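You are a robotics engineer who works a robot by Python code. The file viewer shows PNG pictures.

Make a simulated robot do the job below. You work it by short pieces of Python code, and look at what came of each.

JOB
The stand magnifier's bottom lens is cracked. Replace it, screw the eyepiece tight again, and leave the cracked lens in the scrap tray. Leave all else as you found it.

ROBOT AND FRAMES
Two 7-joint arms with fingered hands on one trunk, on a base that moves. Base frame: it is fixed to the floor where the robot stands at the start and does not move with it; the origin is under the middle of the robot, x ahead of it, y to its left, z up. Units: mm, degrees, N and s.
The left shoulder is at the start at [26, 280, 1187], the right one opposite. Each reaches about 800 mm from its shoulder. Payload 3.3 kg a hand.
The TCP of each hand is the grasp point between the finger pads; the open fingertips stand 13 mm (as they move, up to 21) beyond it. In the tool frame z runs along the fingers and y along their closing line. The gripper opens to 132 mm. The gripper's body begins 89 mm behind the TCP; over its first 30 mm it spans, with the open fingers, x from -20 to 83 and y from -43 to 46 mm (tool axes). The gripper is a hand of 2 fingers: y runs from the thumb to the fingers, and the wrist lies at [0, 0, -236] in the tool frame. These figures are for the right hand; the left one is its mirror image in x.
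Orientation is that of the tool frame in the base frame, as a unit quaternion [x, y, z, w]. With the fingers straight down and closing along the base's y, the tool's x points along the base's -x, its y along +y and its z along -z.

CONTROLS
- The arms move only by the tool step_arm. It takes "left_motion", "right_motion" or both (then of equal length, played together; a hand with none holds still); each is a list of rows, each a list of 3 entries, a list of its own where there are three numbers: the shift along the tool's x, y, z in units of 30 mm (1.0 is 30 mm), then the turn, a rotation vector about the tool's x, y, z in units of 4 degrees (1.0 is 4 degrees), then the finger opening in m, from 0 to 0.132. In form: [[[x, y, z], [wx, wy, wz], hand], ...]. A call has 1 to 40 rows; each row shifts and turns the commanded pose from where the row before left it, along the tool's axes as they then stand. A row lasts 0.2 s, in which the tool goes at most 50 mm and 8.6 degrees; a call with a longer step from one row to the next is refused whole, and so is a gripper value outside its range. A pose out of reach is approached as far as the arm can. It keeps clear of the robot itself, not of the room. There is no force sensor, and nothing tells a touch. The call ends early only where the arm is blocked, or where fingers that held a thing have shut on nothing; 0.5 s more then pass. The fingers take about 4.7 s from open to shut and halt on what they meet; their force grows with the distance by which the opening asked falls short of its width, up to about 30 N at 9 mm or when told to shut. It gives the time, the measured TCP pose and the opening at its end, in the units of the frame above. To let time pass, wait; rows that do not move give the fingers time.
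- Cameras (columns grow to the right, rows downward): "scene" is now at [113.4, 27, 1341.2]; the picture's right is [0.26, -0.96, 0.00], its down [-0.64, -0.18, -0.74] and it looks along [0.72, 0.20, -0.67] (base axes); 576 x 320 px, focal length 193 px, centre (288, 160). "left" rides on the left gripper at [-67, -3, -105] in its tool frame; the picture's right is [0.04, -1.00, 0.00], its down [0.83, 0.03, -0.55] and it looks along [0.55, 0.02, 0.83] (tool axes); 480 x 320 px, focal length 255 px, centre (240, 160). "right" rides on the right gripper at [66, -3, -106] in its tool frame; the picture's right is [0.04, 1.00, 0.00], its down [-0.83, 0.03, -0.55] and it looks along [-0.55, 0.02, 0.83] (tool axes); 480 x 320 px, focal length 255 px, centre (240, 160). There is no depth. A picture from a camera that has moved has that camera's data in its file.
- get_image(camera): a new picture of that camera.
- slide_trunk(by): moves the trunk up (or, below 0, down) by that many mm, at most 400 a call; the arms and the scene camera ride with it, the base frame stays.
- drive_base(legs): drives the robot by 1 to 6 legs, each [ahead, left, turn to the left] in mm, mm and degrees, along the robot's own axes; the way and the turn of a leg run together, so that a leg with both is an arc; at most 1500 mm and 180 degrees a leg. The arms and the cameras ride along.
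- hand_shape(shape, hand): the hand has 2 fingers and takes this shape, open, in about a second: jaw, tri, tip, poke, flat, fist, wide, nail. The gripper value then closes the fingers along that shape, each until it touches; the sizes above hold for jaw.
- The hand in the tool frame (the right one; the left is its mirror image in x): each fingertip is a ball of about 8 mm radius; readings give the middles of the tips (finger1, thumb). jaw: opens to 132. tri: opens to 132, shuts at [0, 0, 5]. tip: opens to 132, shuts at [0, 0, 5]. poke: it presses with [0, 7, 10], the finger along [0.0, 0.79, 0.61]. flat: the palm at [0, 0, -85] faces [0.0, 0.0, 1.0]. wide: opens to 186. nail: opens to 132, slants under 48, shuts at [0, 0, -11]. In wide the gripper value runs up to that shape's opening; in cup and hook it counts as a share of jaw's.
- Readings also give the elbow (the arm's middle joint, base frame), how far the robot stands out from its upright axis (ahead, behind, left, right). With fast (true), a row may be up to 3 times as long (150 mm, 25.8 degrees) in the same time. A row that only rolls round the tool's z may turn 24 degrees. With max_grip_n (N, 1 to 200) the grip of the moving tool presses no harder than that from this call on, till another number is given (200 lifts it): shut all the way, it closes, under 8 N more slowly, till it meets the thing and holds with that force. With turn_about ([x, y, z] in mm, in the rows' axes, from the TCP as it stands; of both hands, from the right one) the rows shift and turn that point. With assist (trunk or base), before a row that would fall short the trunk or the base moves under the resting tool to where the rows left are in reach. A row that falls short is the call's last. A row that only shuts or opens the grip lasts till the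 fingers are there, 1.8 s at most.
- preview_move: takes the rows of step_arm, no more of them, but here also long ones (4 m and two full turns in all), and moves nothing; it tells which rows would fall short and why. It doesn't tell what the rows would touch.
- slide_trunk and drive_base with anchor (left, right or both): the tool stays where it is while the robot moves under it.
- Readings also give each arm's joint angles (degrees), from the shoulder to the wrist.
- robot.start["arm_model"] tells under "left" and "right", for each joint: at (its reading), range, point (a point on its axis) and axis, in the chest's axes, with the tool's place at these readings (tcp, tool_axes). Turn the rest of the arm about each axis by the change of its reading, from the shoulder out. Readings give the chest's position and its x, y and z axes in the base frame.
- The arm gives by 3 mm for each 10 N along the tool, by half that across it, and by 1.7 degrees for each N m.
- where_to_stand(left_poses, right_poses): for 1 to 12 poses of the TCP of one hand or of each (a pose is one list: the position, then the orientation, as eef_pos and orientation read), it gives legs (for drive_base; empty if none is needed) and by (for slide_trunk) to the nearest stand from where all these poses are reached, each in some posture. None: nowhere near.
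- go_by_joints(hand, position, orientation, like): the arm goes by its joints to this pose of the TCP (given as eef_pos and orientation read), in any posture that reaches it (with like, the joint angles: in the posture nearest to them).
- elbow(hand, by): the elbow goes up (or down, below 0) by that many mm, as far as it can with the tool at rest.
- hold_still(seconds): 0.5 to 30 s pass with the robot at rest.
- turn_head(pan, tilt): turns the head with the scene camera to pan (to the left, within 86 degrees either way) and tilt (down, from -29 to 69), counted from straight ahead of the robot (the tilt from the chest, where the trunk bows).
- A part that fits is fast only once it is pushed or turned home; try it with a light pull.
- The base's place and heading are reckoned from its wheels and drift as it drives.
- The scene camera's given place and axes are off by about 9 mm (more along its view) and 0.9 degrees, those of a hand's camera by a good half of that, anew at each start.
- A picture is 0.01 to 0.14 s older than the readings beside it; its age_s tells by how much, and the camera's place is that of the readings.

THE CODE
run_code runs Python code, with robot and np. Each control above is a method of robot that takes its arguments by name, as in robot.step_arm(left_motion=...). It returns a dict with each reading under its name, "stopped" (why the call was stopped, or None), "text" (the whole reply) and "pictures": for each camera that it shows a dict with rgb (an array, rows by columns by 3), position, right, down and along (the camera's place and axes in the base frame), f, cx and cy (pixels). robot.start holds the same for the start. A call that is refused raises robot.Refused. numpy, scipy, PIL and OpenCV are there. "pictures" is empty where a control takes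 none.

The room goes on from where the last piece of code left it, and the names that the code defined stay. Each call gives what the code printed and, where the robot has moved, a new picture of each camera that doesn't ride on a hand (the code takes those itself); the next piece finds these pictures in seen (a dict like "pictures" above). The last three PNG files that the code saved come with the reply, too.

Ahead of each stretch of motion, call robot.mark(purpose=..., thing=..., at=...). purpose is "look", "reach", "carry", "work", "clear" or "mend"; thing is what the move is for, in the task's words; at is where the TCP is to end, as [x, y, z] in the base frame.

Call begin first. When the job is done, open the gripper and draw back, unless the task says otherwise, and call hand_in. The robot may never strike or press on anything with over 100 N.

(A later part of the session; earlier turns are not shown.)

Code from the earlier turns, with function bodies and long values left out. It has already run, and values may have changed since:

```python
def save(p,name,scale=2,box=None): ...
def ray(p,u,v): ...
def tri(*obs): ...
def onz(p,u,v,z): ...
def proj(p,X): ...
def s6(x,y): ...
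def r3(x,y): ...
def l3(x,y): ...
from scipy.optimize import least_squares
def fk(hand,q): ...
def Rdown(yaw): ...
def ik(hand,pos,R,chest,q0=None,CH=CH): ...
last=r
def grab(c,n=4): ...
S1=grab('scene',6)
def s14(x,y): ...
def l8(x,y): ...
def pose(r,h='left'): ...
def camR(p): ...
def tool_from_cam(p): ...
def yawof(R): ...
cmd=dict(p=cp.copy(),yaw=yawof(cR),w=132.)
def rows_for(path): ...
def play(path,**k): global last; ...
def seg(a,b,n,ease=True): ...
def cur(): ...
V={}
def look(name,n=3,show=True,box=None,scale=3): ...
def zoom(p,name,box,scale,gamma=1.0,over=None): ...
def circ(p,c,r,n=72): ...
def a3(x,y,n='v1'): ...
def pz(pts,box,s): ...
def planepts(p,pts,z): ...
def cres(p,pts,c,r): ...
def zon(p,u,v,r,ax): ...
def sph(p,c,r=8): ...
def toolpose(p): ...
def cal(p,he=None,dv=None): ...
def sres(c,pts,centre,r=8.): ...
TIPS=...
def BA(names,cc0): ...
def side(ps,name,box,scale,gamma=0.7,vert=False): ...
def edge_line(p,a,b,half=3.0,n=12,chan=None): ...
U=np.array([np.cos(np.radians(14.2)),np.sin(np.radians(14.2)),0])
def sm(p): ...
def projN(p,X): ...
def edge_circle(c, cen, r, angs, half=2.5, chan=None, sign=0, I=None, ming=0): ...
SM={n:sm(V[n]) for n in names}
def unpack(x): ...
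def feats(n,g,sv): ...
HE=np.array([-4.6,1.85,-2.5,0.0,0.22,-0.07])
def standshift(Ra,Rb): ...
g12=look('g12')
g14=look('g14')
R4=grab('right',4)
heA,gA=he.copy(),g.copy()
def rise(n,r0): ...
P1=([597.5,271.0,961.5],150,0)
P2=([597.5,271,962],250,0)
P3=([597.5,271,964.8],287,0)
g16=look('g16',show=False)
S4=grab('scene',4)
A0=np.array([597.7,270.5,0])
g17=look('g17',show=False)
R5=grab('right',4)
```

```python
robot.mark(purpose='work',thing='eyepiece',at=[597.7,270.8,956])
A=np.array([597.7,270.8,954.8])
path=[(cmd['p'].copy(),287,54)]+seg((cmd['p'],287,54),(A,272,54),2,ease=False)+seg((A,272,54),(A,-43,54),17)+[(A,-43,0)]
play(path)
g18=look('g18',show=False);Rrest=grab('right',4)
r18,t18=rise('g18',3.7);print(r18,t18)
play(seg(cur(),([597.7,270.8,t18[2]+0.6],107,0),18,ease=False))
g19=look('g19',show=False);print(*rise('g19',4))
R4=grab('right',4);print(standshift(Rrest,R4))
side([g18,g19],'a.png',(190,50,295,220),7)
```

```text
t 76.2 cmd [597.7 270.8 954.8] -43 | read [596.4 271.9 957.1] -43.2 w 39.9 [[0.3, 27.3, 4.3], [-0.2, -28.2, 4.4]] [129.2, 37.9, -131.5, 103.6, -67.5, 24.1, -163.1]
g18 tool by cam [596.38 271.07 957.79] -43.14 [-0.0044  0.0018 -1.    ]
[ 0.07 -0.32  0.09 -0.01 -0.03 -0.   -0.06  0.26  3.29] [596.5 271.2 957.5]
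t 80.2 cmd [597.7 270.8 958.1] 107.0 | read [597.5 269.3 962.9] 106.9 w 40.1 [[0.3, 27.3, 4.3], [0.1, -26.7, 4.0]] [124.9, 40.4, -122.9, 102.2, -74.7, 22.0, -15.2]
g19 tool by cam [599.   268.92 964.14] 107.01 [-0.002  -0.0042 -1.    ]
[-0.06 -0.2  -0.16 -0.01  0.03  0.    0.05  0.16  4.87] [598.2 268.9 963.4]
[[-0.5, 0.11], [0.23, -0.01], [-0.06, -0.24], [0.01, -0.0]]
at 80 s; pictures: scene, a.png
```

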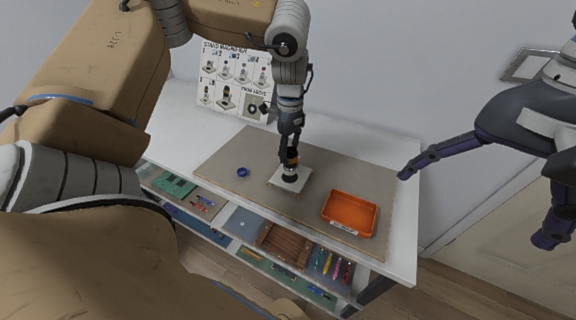

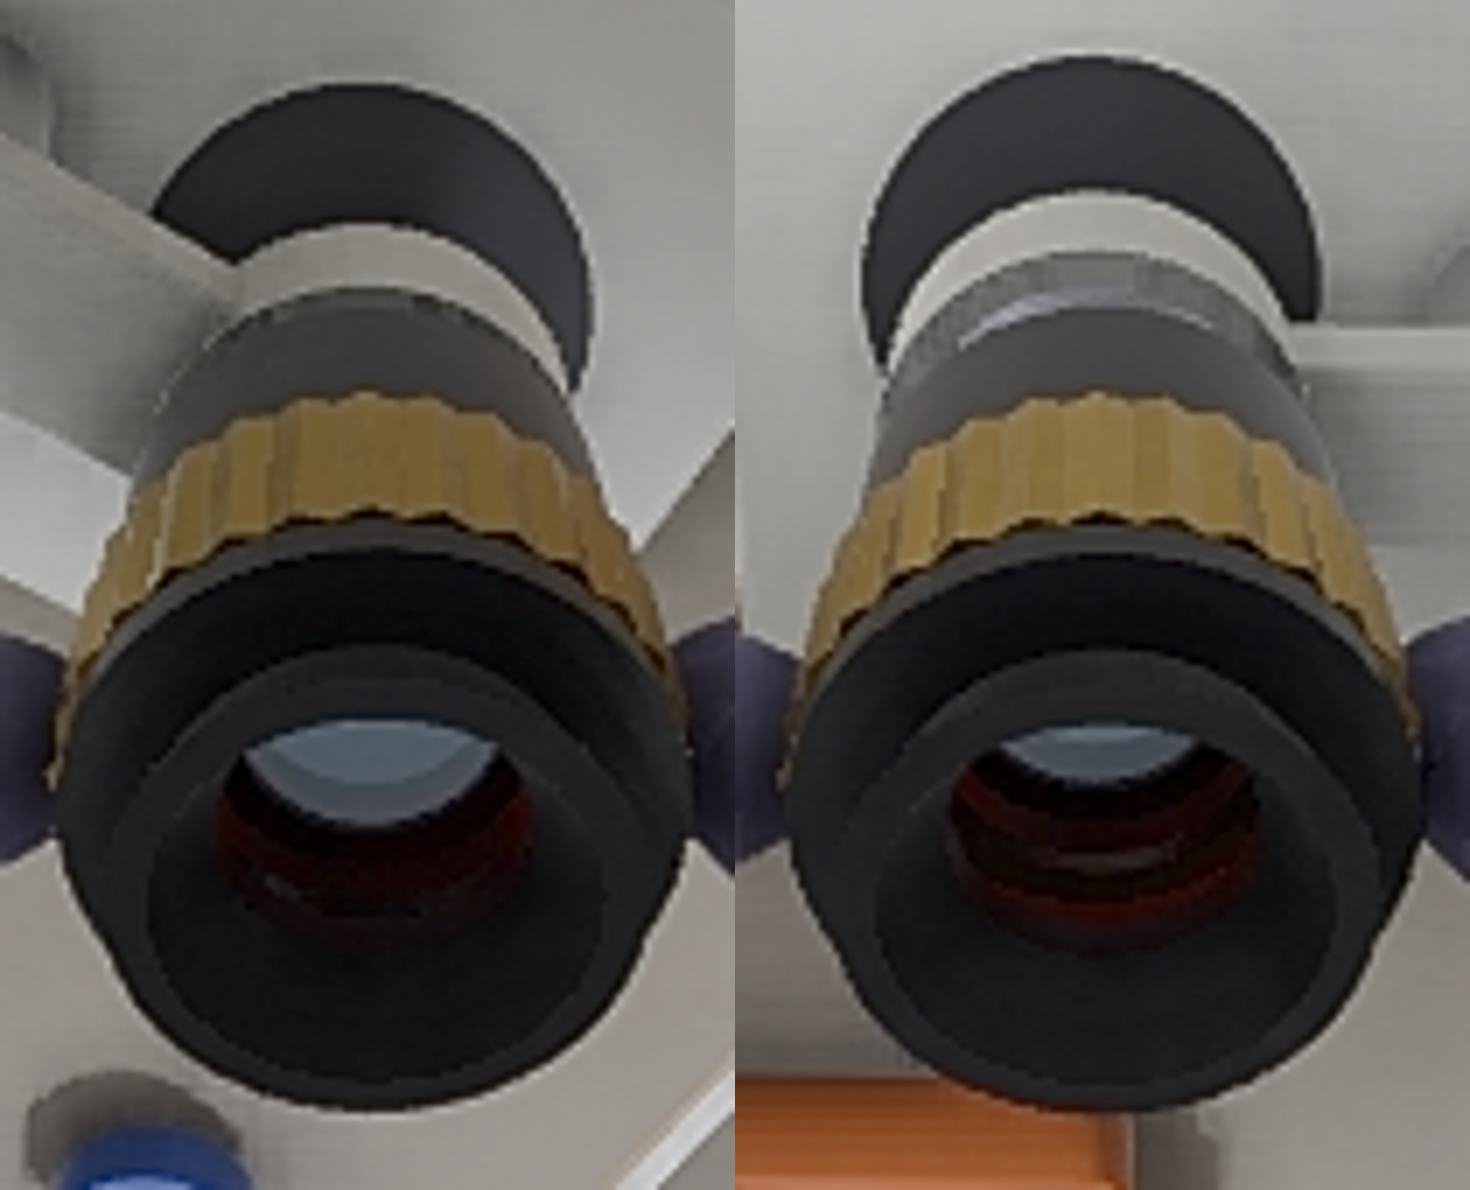

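```python
x19,t19=rise('g19',9.5);print(x19,t19)
c=cal(g19,heA,x19[:6]);zoom(c,'a.png',(190,50,295,220),7,.7,[(circ(c,ce,r),'cyan') for ce,r,*_ in feats('gx',gA,x19[6:])])
```

```text
[-0.19 -0.18  0.   -0.02 -0.08  0.    0.16  0.15 10.88] [598.1 268.9 963.5]
at 80 s; pictures: a.png
```

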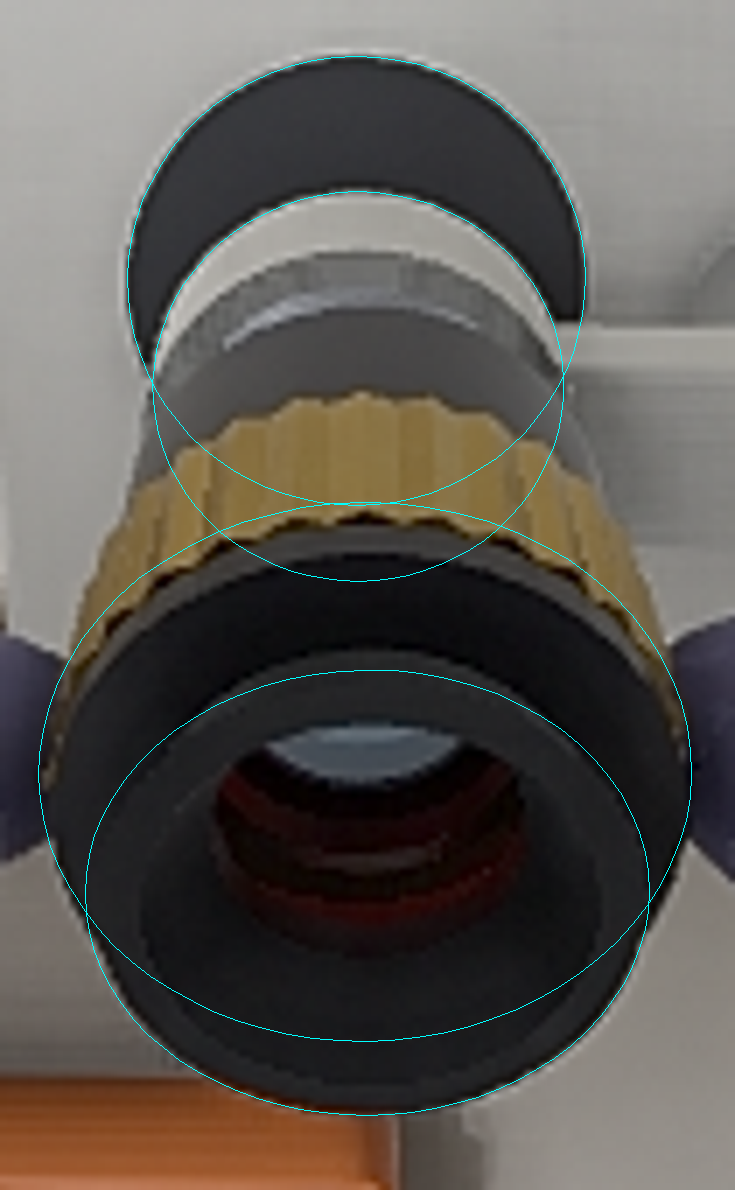

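```python
cmd['p']=np.array([597.7,270.8,963.5])
robot.mark(purpose='carry',thing='eyepiece',at=[597.4,271.4,1020])
P1=([597.4,271.4,972],107,0)
play(seg(cur(),P1,3,ease=False)+seg(P1,([597.4,271.4,1020],107,0),8,ease=False))
e0=look('e0')
S4=grab('scene',4)
side([S1,S4],'b.png',(260,120,320,205),11,0.9)
```

```text
t 82.9 cmd [ 597.4  271.4 1020. ] 107.0 | read [ 597.1  268.9 1020.4] 106.8 w 40.1 [[0.3, 27.3, 4.3], [0.1, -26.7, 4.0]] [136.3, 36.4, -129.5, 100.3, -74.1, 32.3, -16.8]
e0 tool by cam [ 599.18  268.03 1018.96] 106.88 [-0.0027 -0.0046 -1.    ]
at 83 s; pictures: scene, e0.png, b.png
```

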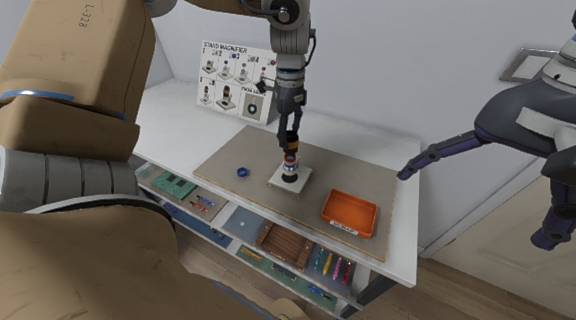

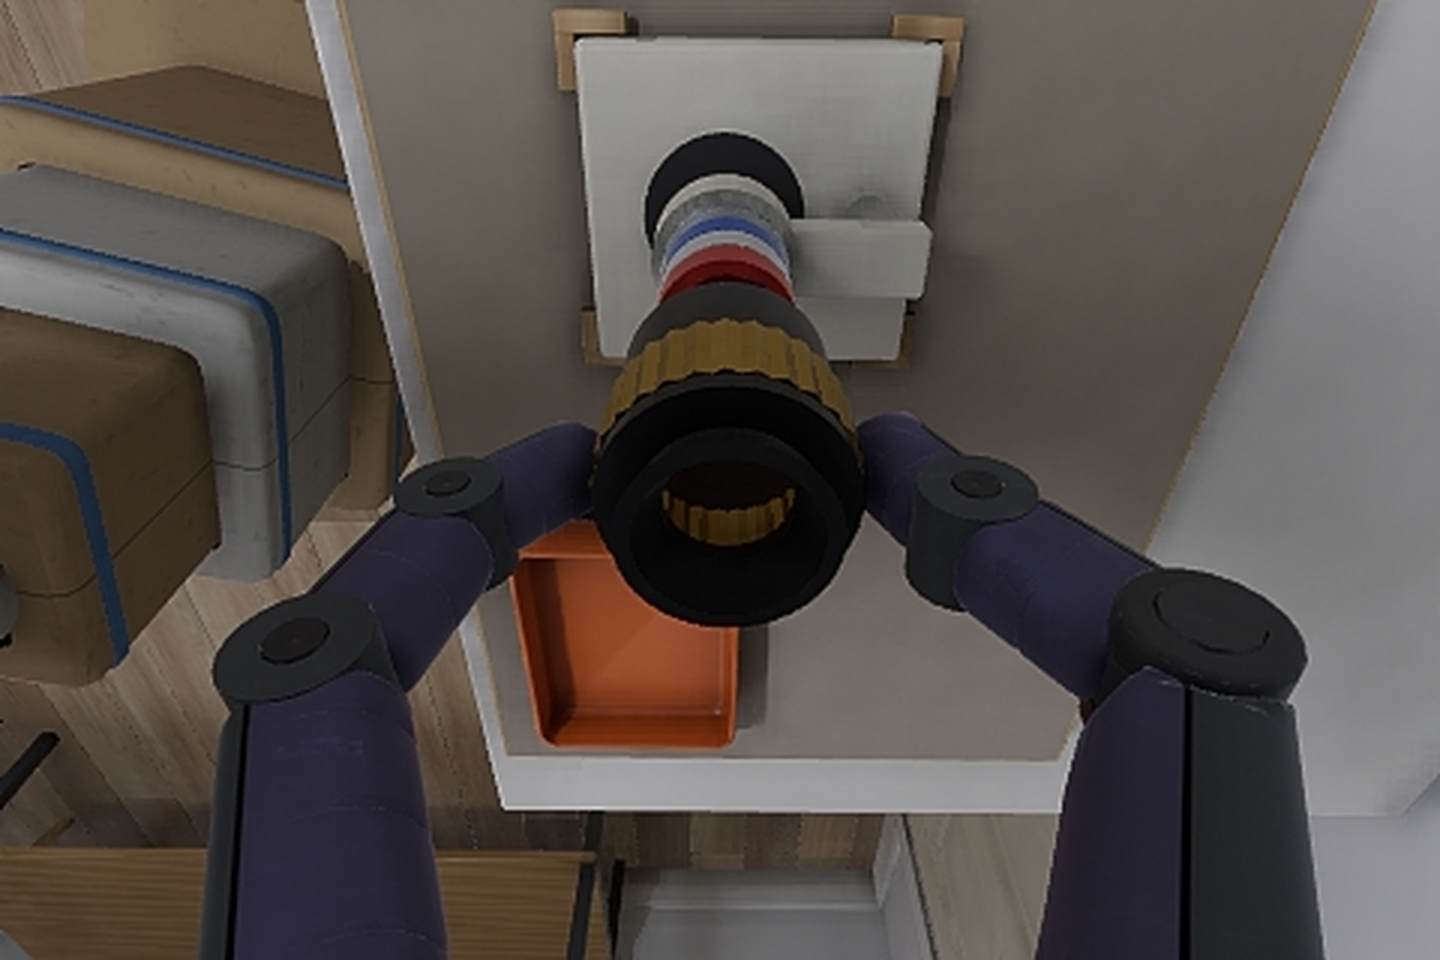

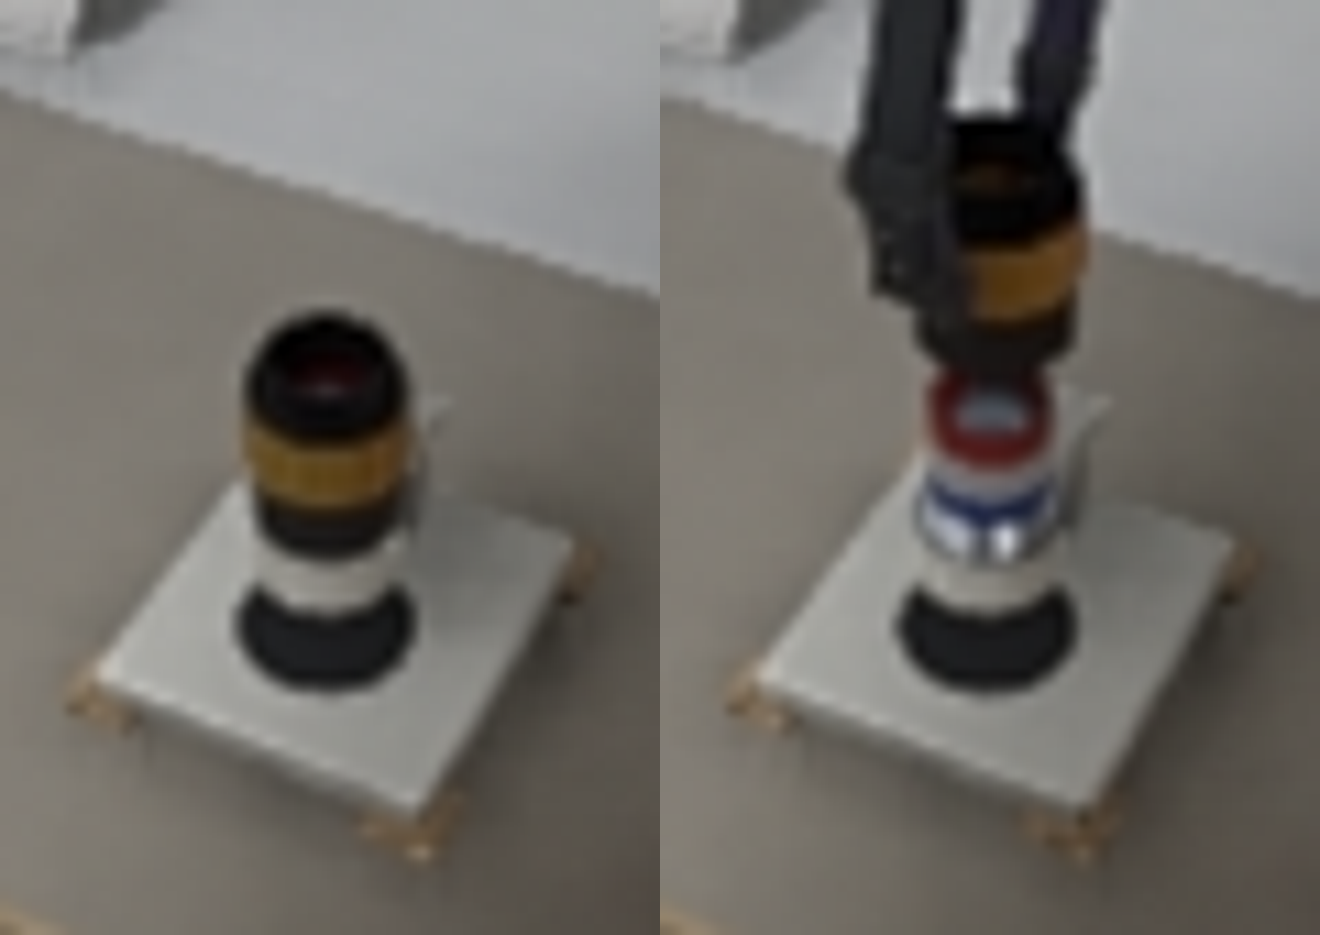

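```python
C={n:cal(V[n]) for n in V}
print('NL',tri((C['v0'],406/3,503/3),(C['v1'],424/3,757/3),(C['v2'],579/3,891/3),(C['g2'],997/3,862/3)))
print('FR',tri((C['e0'],1058/3,759/3),(C['g5'],978/3,905/3)))
print('NR',tri((C['e0'],507/3,756/3),(C['g14'],470/3,853/3)))
c=C['v2'];print('lens bottom',zon(c,150+372/7,70+1002/7,16.9,np.array([512.1,405])),'top',zon(c,150+365/7,70+1058/7,16.9,np.array([512.1,405])))
zoom(C['e0'],'a.png',(200,35,285,125),13,0.8)
zoom(C['g1'],'b.png',(0,0,80,80),12,0.8)
zoom(C['v2'],'c.png',(175,195,230,250),16,0.8)
```

```text
NL (array([407. , 542.9, 847.6]), [0.8, 1.0, 1.2, 1.8])
FR (array([858.3,  25.5, 853.4]), [0.3, 0.3])
NR (array([552.3, -42.9, 858.9]), [3.4, 3.4])
lens bottom 855.3 top 867.2
at 83 s; pictures: a.png, b.png, c.png
```

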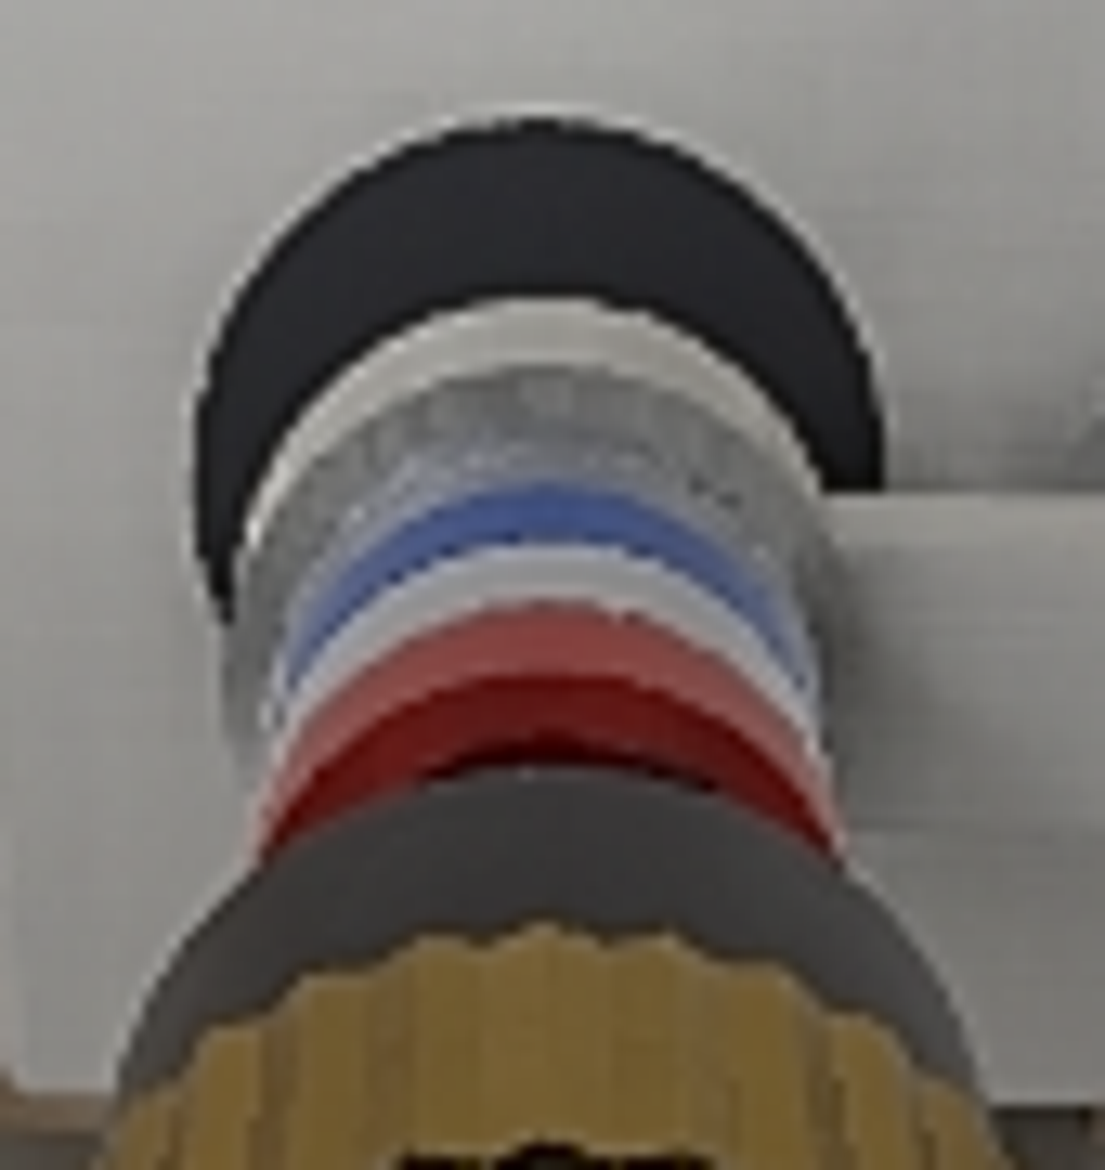

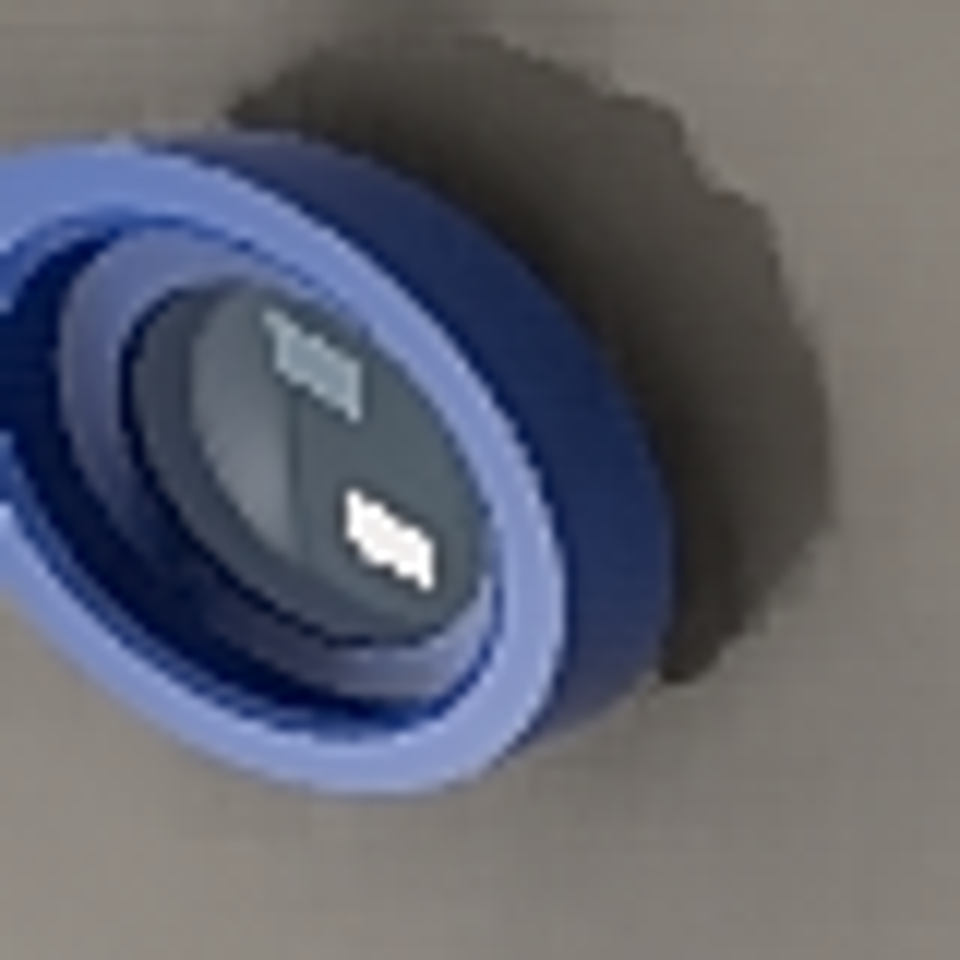

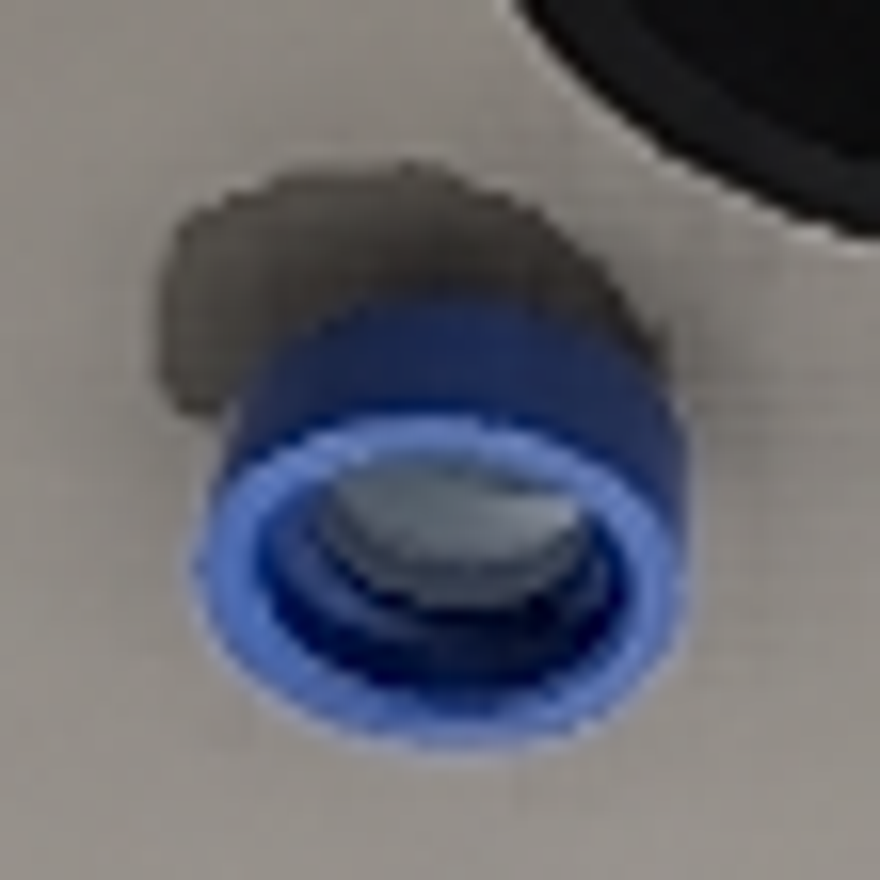

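```python
AX=np.array([597.0,270.4])
for nme,y,r_ in [('hold bot',297,21.2),('thread bot',365,21),('blue bot',482,16.9),('sp bot',545,16.9),('red bot',603,16.9),('red top',675,16.9),('eye bot',763,21)]:
    print(nme,zon(C['e0'],200+548/13,35+y/13,r_,AX))
def sync(p):
    t=cal(p)['t'];d=t-cmd['p'];cmd['p']=t.copy();print('sync by',d.round(1))
def spline(pts,step=35,nmin=4,yaw=None,w=None,ease=True):
    # smooth path through waypoints, corners rounded
    P_=[cmd['p'].copy()]+[np.array(q,float) for q in pts]
    for _ in range(4):
        Q=[P_[0]]
        for a,b in zip(P_[:-1],P_[1:]):
            L=np.linalg.norm(b-a);k=min(.25,18/max(L,1e-6));Q+=[a+(b-a)*k,b-(b-a)*k]
        P_=Q+[P_[-1]]
    P_=np.array(P_);sl=np.r_[0,np.cumsum(np.linalg.norm(np.diff(P_,axis=0),axis=1))]
    yaw=cmd['yaw'] if yaw is None else yaw;w=cmd['w'] if w is None else w
    n=int(max(nmin,np.ceil(sl[-1]*1.35/step),np.ceil(abs(yaw-cmd['yaw'])/8.3)))
    out=[]
    for i in range(1,n+1):
        s=i/n;e=0.3*s+0.7*s*s*(3-2*s) if ease else s
        out.append((np.array([np.interp(e*sl[-1],sl,P_[:,k]) for k in range(3)]),cmd['yaw']+(yaw-cmd['yaw'])*s,w))
    return out
cmd['p']=np.array([598.0,269.0,1019.8])
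robot.mark(purpose='carry',thing='eyepiece',at=[509,514,898])
play(spline([[590,292,1022],[509,514,975],[509,514,898]],step=36))
e1=look('e1')
```

```text
hold bot 895.8
thread bot 913.7
blue bot 925.0
sp bot 938.1
red bot 949.1
red top 961.2
eye bot 986.1
t 85.0 cmd [509. 514. 898.] 107.0 | read [533.6 449.1 987.9] 106.7 w 40.1 [[0.3, 27.3, 4.3], [0.1, -26.7, 4.0]] [149.0, 62.0, -147.1, 97.3, -83.7, 22.8, -49.1]
e1 tool by cam [535.12 448.42 987.8 ] 106.75 [-0.0008 -0.0063 -1.    ]
at 85 s; pictures: scene, e1.png
```

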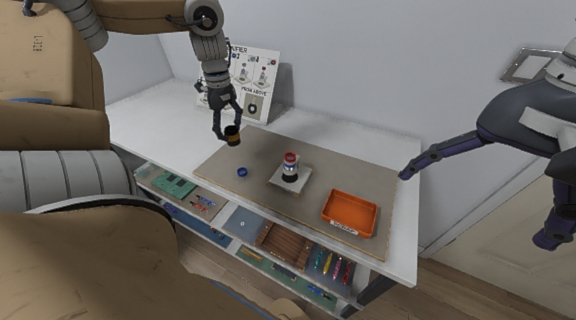

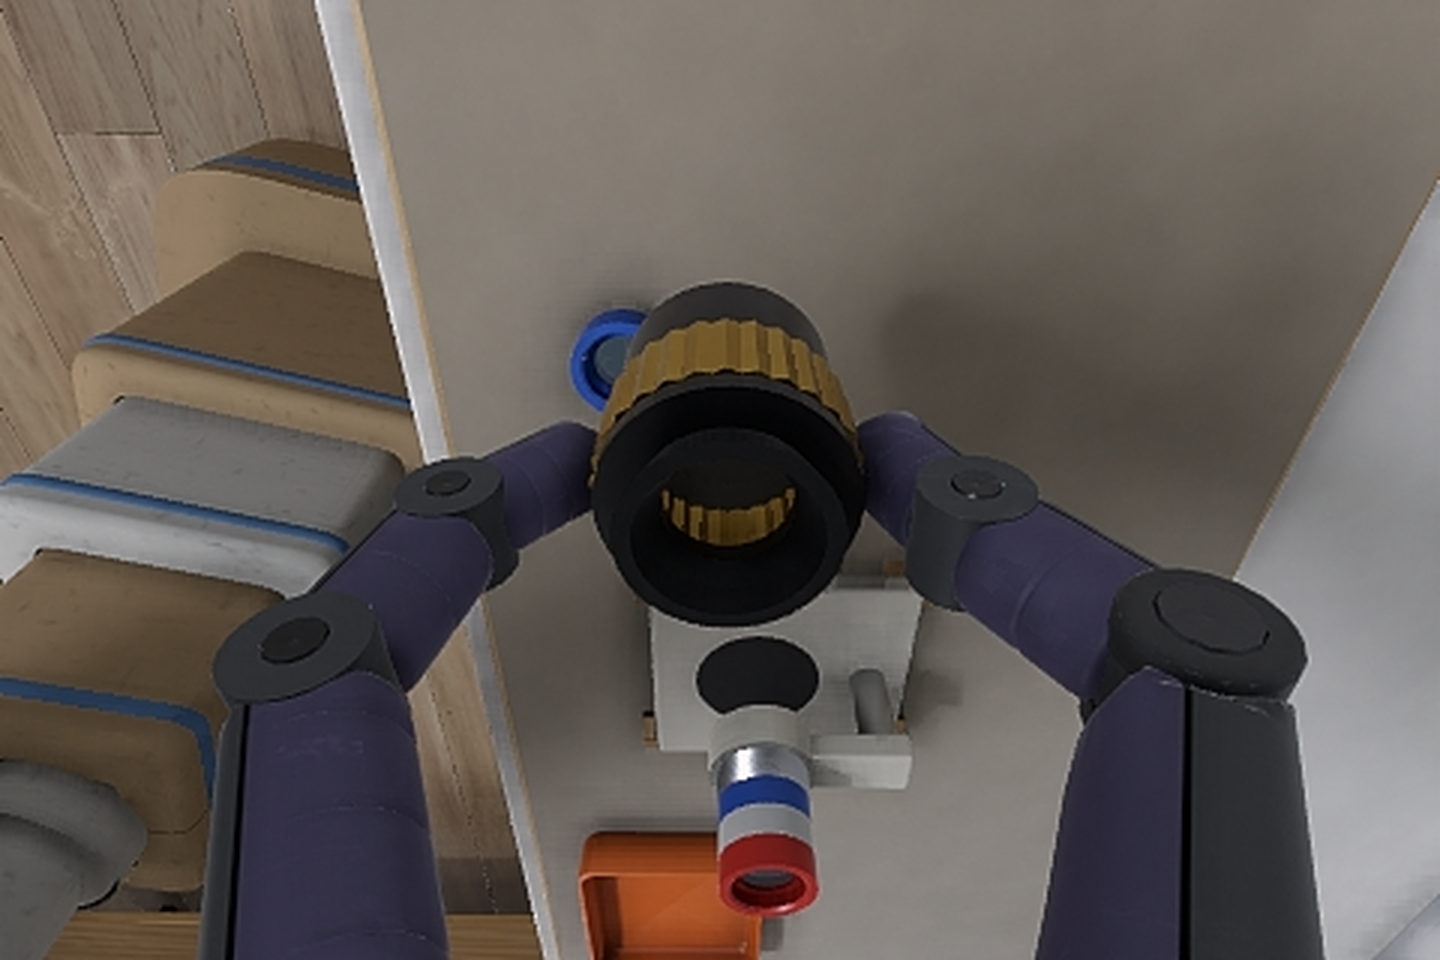

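```python
print(last['text'][:600]);print([k for k in last if k not in robot.start])
sync(e1)
c=cal(e1);zoom(c,'a.png',(215,195,310,315),9,0.8)
for tgt in [[515,512,898],[530,510,898]]:
    r=robot.preview_move(left_motion=rows_for(spline([[tgt[0],tgt[1],925],tgt],step=30)));print(r.keys(),r['text'])
```

```text
time: 85.0
left_eef_pos: [533.6, 449.1, 987.9]
left_orientation: [0.802, -0.597, 0.0, 0.003]
left_width: 40.1
left_shape: jaw
left_fingertips: [[0.3, 27.3, 4.3], [0.1, -26.7, 4.0]]
left_joint angles: [149.0, 62.0, -147.1, 97.3, -83.7, 22.8, -49.1]
left_elbow: [323.9, 472.0, 1302.4]
left hand out of reach, approached as far as the arm can: row 8 (row 8: joint 3, 5 at its end (1 is at the shoulder); short by 24.0 mm and 0.0 degrees)
right_eef_pos: [543.5, -70.4, 1123.6]
right_orientation: [0.002, 1.0, -0.001, -0.002]
right_width: 131.8
right_shape: jaw
right_fingertips: [[0.5, 73.7, 4.0], [0.8, 
['left hand out of reach, approached as far as the arm can', "left joints allow a turn about the tool's z of"]
sync by [ 25.4 -65.2  89.8]
dict_keys(['stopped', 'text', 'every row is in reach', 'left fingertips at the last pose, as now bent (base frame)', 'pictures']) every row is in reach
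left fingertips at the last pose, as now bent (base frame): [[489.0, 504.0, 892.0], [541.0, 520.0, 893.0]]
dict_keys(['stopped', 'text', 'every row is in reach', 'left fingertips at the last pose, as now bent (base frame)', 'pictures']) every row is in reach
left fingertips at the last pose, as now bent (base frame): [[503.0, 502.0, 892.0], [556.0, 518.0, 893.0]]
at 85 s; pictures: scene, a.png
```

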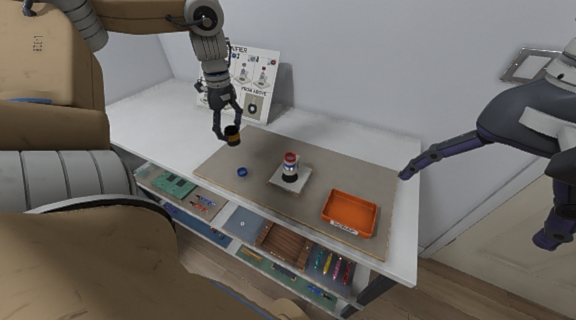

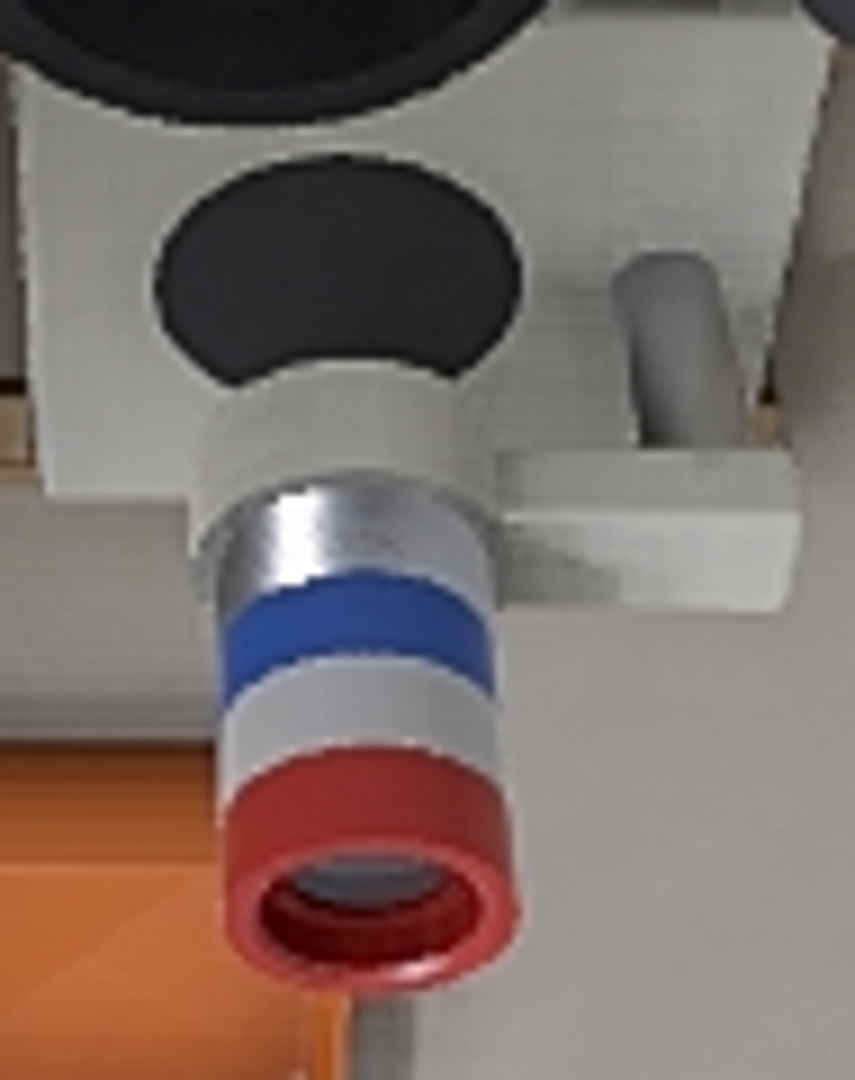

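```python
def play(path,check=True,**k):
    global last
    for i in range(0,len(path),40):
        pp=path[i:i+40];rows=rows_for(pp)
        if check:
            r=robot.preview_move(left_motion=rows)
            if 'every row is in reach' not in r: raise RuntimeError(r['text'])
        last=robot.step_arm(left_motion=rows,**k)
        cmd.update(p=np.array(pp[-1][0],float),yaw=pp[-1][1],w=pp[-1][2])
        ex={k_:last[k_] for k_ in last if k_ not in robot.start and 'allow a turn' not in k_}
        if ex:print(ex)
        if last['stopped'] or any('out of reach' in e for e in ex): raise RuntimeError(last['text'])
    p,R=pose(last)
    print('t',last['time'],'cmd',cmd['p'].round(1),round(cmd['yaw'],1),'| read',p,round(yawof(R),1),'w',last['left_width'],last['left_fingertips'],last['left_joint angles'])
    return last
for nme,x_,y,r_ in [('hold bot',350,358,21.2),('collar bot',350,475,18),('blue bot',358,569,16.9),('sp bot',360,655,16.9),('red bot',365,744,16.9),('red top',370,838,16.9)]:
    print(nme,zon(cal(e1),215+x_/9,195+y/9,r_,AX))
robot.mark(purpose='carry',thing='eyepiece',at=[530,510,889])
pth=spline([[530,510,925],[530,510,896]],step=30)
play(pth+seg(pth[-1],([530,510,889],107,0),3,ease=False))
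e2=look('e2')
S4=grab('scene',4);zoom(S4,'b.png',(195,120,265,190),12,0.9)
```

```text
hold bot 895.3
collar bot 910.9
blue bot 923.6
sp bot 935.1
red bot 946.2
red top 957.1
t 87.0 cmd [530. 510. 889.] 107.0 | read [529.8 510.3 889.9] 106.8 w 40.1 [[0.3, 27.3, 4.3], [0.1, -26.7, 4.0]] [127.4, 71.1, -138.4, 84.9, -76.9, 11.9, -62.6]
e2 tool by cam [530.02 508.91 891.31] 106.83 [-0.0017  0.001  -1.    ]
at 87 s; pictures: scene, e2.png, b.png
```

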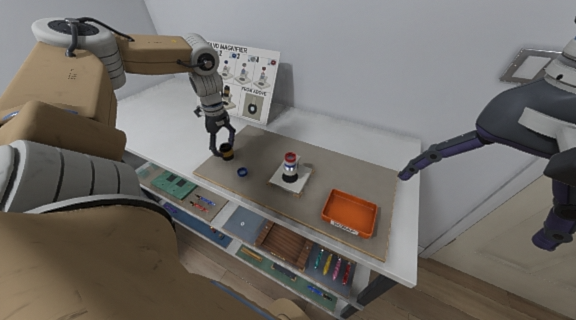

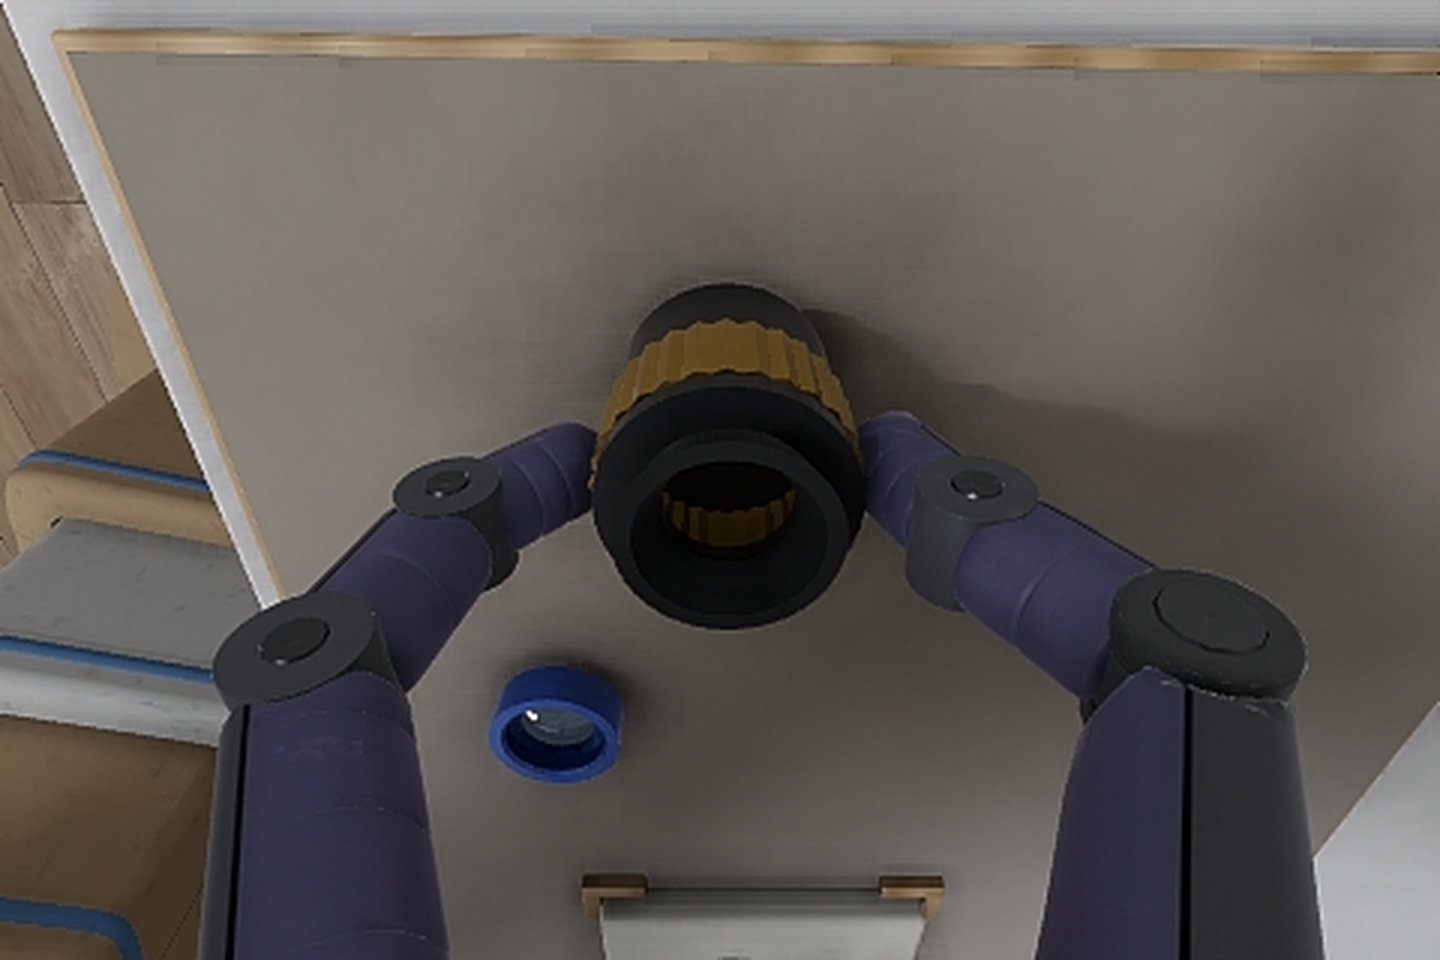

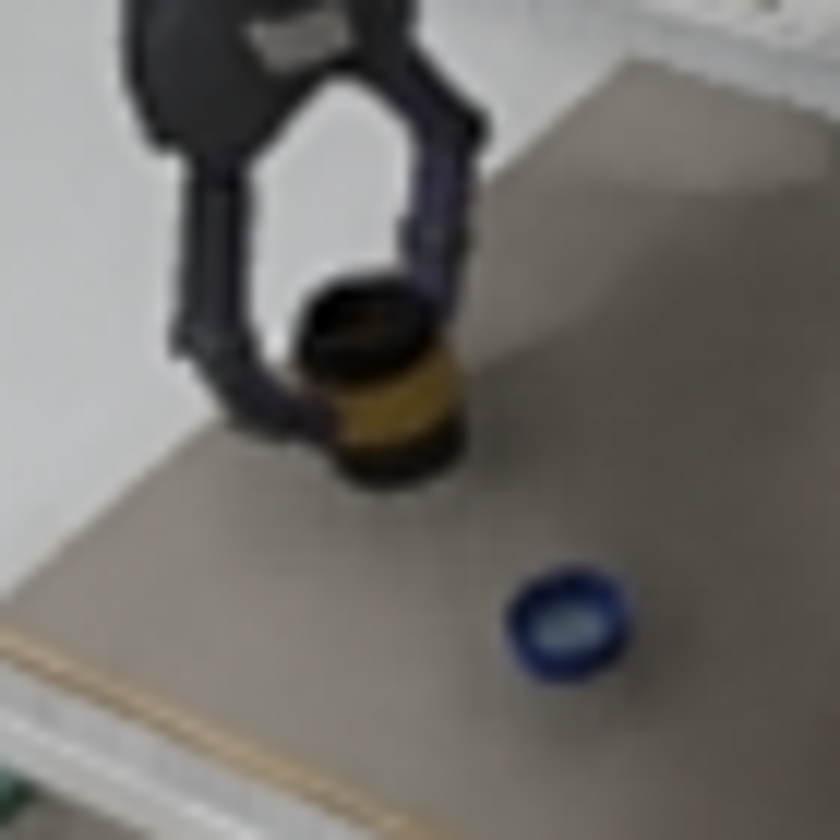

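```python
print('mat NL',tri((C['v0'],406/3,500/3),(C['v1'],424/3,755/3),(C['v2'],579/3,889/3),(cal(e2),68/3,52/3)))
robot.mark(purpose='clear',thing='eyepiece',at=[530,510,930])
play([(cmd['p'].copy(),107,56)])
e3=look('e3',show=False);sync(e3)
robot.mark(purpose='reach',thing='spacer with the red top lens',at=[597,270.4,985])
up=seg(cur(),([530,509.5,926],107,56),3,ease=False)
sv_=dict(cmd);cmd['p']=up[-1][0].copy()
pth=spline([[535,500,942],[575,380,990],[597,270.4,985]],step=38,yaw=195,w=48)
cmd.update(sv_)
play(up+pth)
k0=look('k0');sync(k0)
```

```text
mat NL (array([409.4, 540.8, 849.5]), [1.9, 1.5, 0.2, 3.0])
t 88.1 cmd [530. 510. 889.] 107 | read [528.9 510.8 889.1] 106.8 w 56.4 [[-0.8, 36.9, 5.1], [-0.3, -37.3, 4.1]] [127.3, 71.2, -138.4, 85.0, -76.7, 11.9, -62.5]
e3 tool by cam [530.26 507.76 887.87] 106.77 [-0.0008 -0.0012 -1.    ]
sync by [-0.4 -0.7 -0.5]
t 91.3 cmd [597.  270.4 985. ] 195.0 | read [597.4 273.3 984.9] -165.1 w 48.2 [[-0.3, 32.1, 4.6], [0.1, -31.6, 3.7]] [127.8, 39.8, -122.6, 101.4, -77.4, 24.6, 71.6]
k0 tool by cam [599.4  272.25 986.16] -164.92 [-0.0017  0.0051 -1.    ]
sync by [1.4 2.4 0.5]
at 91 s; pictures: scene, k0.png
```

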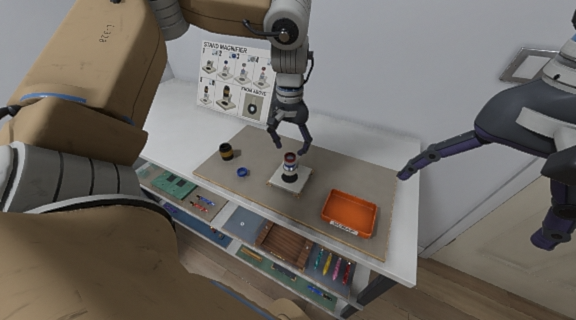

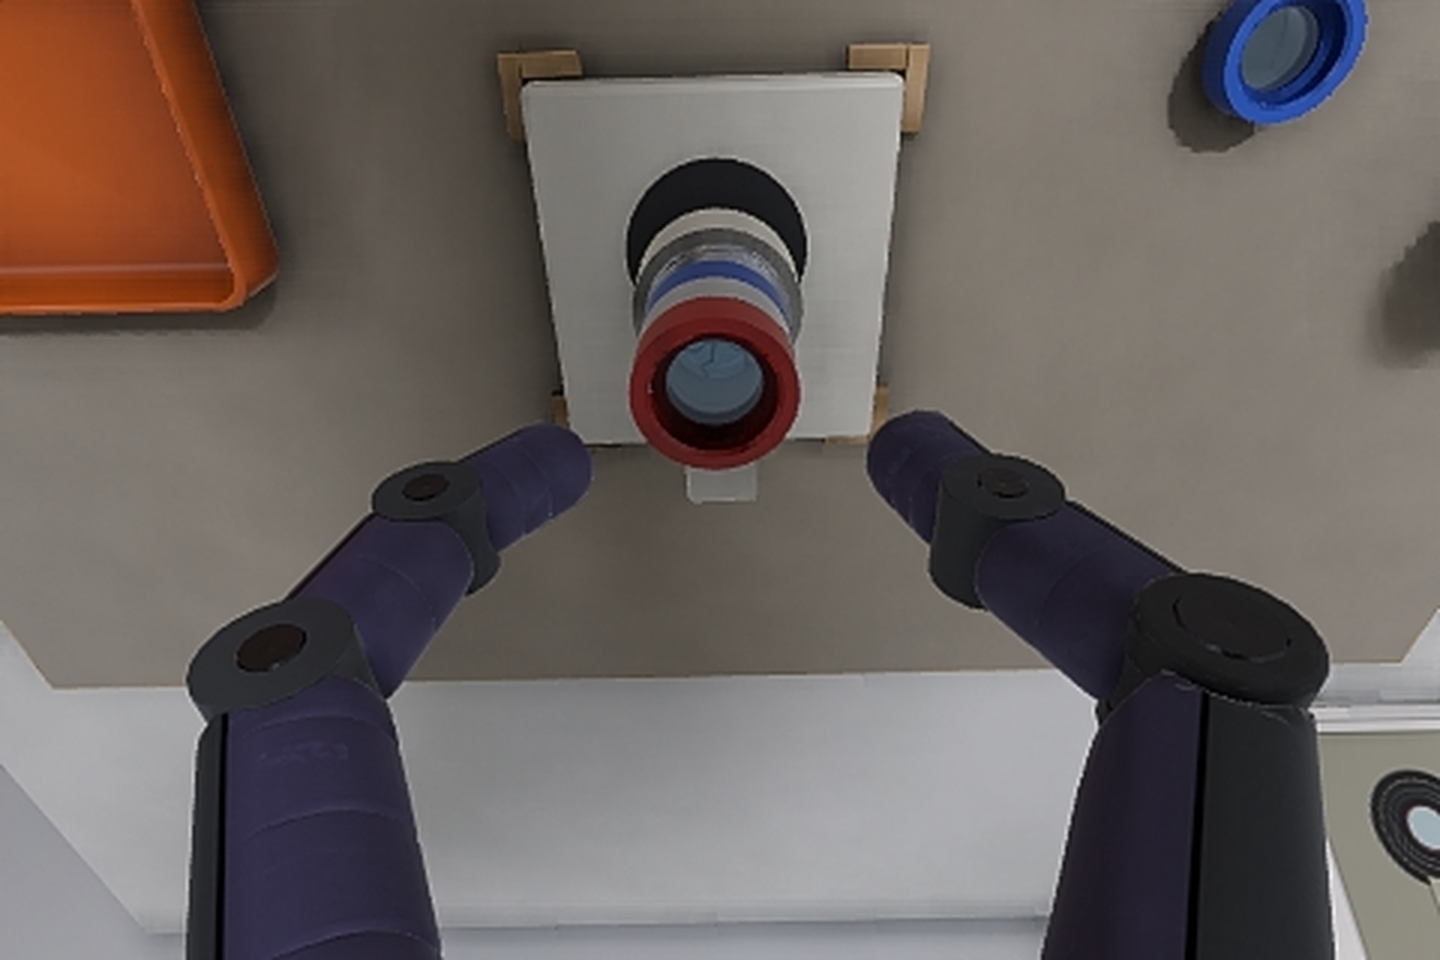

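```python
PN=['ax','ay','zd','rd','zh','rh','r','z1','z2','z3','z4','lx','ly','lz','lzb']
G=dict(zip(PN,[597,270.4,864,26.9,895.5,21.2,16.9,924,936,947.5,959,512.1,405,866.5,855]))
BL=[-1,0,1];RD=[2,-1,-1]
def feats2(n,g,sv):
    a=np.array([g['ax'],g['ay']])+sv;F=[]
    if n not in('e2',):F+=[([*a,g['zd']],g['rd'],np.r_[-85:86:5] if n!='e1' else np.r_[-130:131:6],1,None),([*a,g['zh']],g['rh'],np.r_[-55:56:5] if n!='e1' else np.r_[-35:36:7],-1,None)]
    if n in('e0','e1','k0'):
        F+=[([*a,g['z2']],g['r'],np.r_[-55:56:5],-1,None),([*a,g['z3']],g['r'],np.r_[-55:56:5],1,None)]
        if n!='e0':F+=[([*a,g['z4']],g['r'],np.r_[95:266:5],1,None)]
        if n=='e0':F+=[([*a,g['z4']],g['r'],np.r_[-50:51:5],1,None)]
    if n in('v0','v1','v2','g0','g2','g4','g7','g1','e2','k0','g13','g17'):
        F.append(([g['lx'],g['ly'],g['lz']],g['r'],np.r_[100:261:10],-1,BL))
        if n not in('v0',):F.append(([g['lx'],g['ly'],g['lzb']],g['r'],np.r_[-70:71:14],-1,BL))
    return F
names=['v0','v1','v2','g0','g1','g2','g4','g7','g8','g11','g13','g14','g17','g19','e0','e1','e2','k0']
for n in names:SM.setdefault(n,sm(V[n]))
nv=len(names);npar=len(PN)
TIPS2=TIPS+[('k0',[0,32,4.5],pz([(545,424),(578,437),(591,467),(585,492)],(0,0),3)),('k0',[0,-32,4.5],pz([(922,411),(885,424),(868,452),(870,476)],(0,0),3))]
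def unpack2(x): return x[:6],dict(zip(PN,x[6:6+npar])),x[6+npar:6+npar+6*nv].reshape(nv,6),x[6+npar+6*nv:].reshape(nv,2)
rob=lambda e:np.sign(e)*np.sqrt(np.log1p((e/.3)**2))*.6
x=np.r_[HE,list(G.values()),np.zeros(8*nv)]
for it in range(3):
    he,g,dv,sv=unpack2(x)
    pts={n:[edge_circle(cal(V[n],he,dv[i]),ce,r,an,[3.2,2,1.3][it],ch,sg,SM[n],ming=12) for ce,r,an,sg,ch in feats2(n,g,sv[i])] for i,n in enumerate(names)}
    def f(x):
        he,g,dv,sv=unpack2(x);o=[];pr=[he/[3,3,3,.35,.35,.35],(dv/[.55,.55,.55,.1,.1,.1]).ravel()];CC={}
        for i,n in enumerate(names):
            c=CC[n]=cal(V[n],he,dv[i])
            pr.append(sv[i]/(.02 if n in('g19','e0','e1','e2','k0') else .5))
            for p,(ce,r,*_) in zip(pts[n],feats2(n,g,sv[i])):
                if len(p):o.append(cres(c,p,ce,r))
        pr+=[(sv[0]-sv[1])/.02,(sv[0]-sv[2])/.02]
        for n,t,p in TIPS2:pr.append(sres(CC[n],p,CC[n]['t']+CC[n]['R']@np.array(t))/1.5)
        e=np.concatenate(o)
        return np.concatenate([rob(e) if it else e/np.sqrt(1+abs(e))]+pr)
    s=least_squares(f,x,max_nfev=25);x=s.x
he,g,dv,sv=unpack2(x);sd=np.sqrt(np.diag(np.linalg.inv(s.jac.T@s.jac)))
print(he.round(2),sd[:6].round(2));print({k:round(float(v),2) for k,v in g.items()},sd[6:6+npar].round(2))
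for i,n in enumerate(names):
    c=cal(V[n],he,dv[i]);print(n,sv[i].round(2),dv[i].round(2),c['t'].round(2),[(len(p),round(float(np.median(cres(c,p,ce,r))),2)) for p,(ce,r,*_) in zip(pts[n],feats2(n,g,sv[i])) if len(p)])
c=cal(k0,he,dv[-1]);zoom(c,'a.png',(195,45,285,165),9,.7,[(circ(c,ce,r),'cyan') for ce,r,*_ in feats2('k0',g,sv[-1])])
c=cal(e1,he,dv[-3]);zoom(c,'b.png',(215,195,305,315),9,.7,[(circ(c,ce,r),'cyan') for ce,r,*_ in feats2('e1',g,sv[-3])])
```

```text
Traceback (most recent call last):
  File "code45", line 38, in <module>
    he,g,dv,sv=unpack2(x);sd=np.sqrt(np.diag(np.linalg.inv(s.jac.T@s.jac)))
                                             ~~~~~~~~~~~~~^^^^^^^^^^^^^^^
numpy.linalg.LinAlgError: Singular matrix
at 91 s; pictures: none, as the robot has not moved
```

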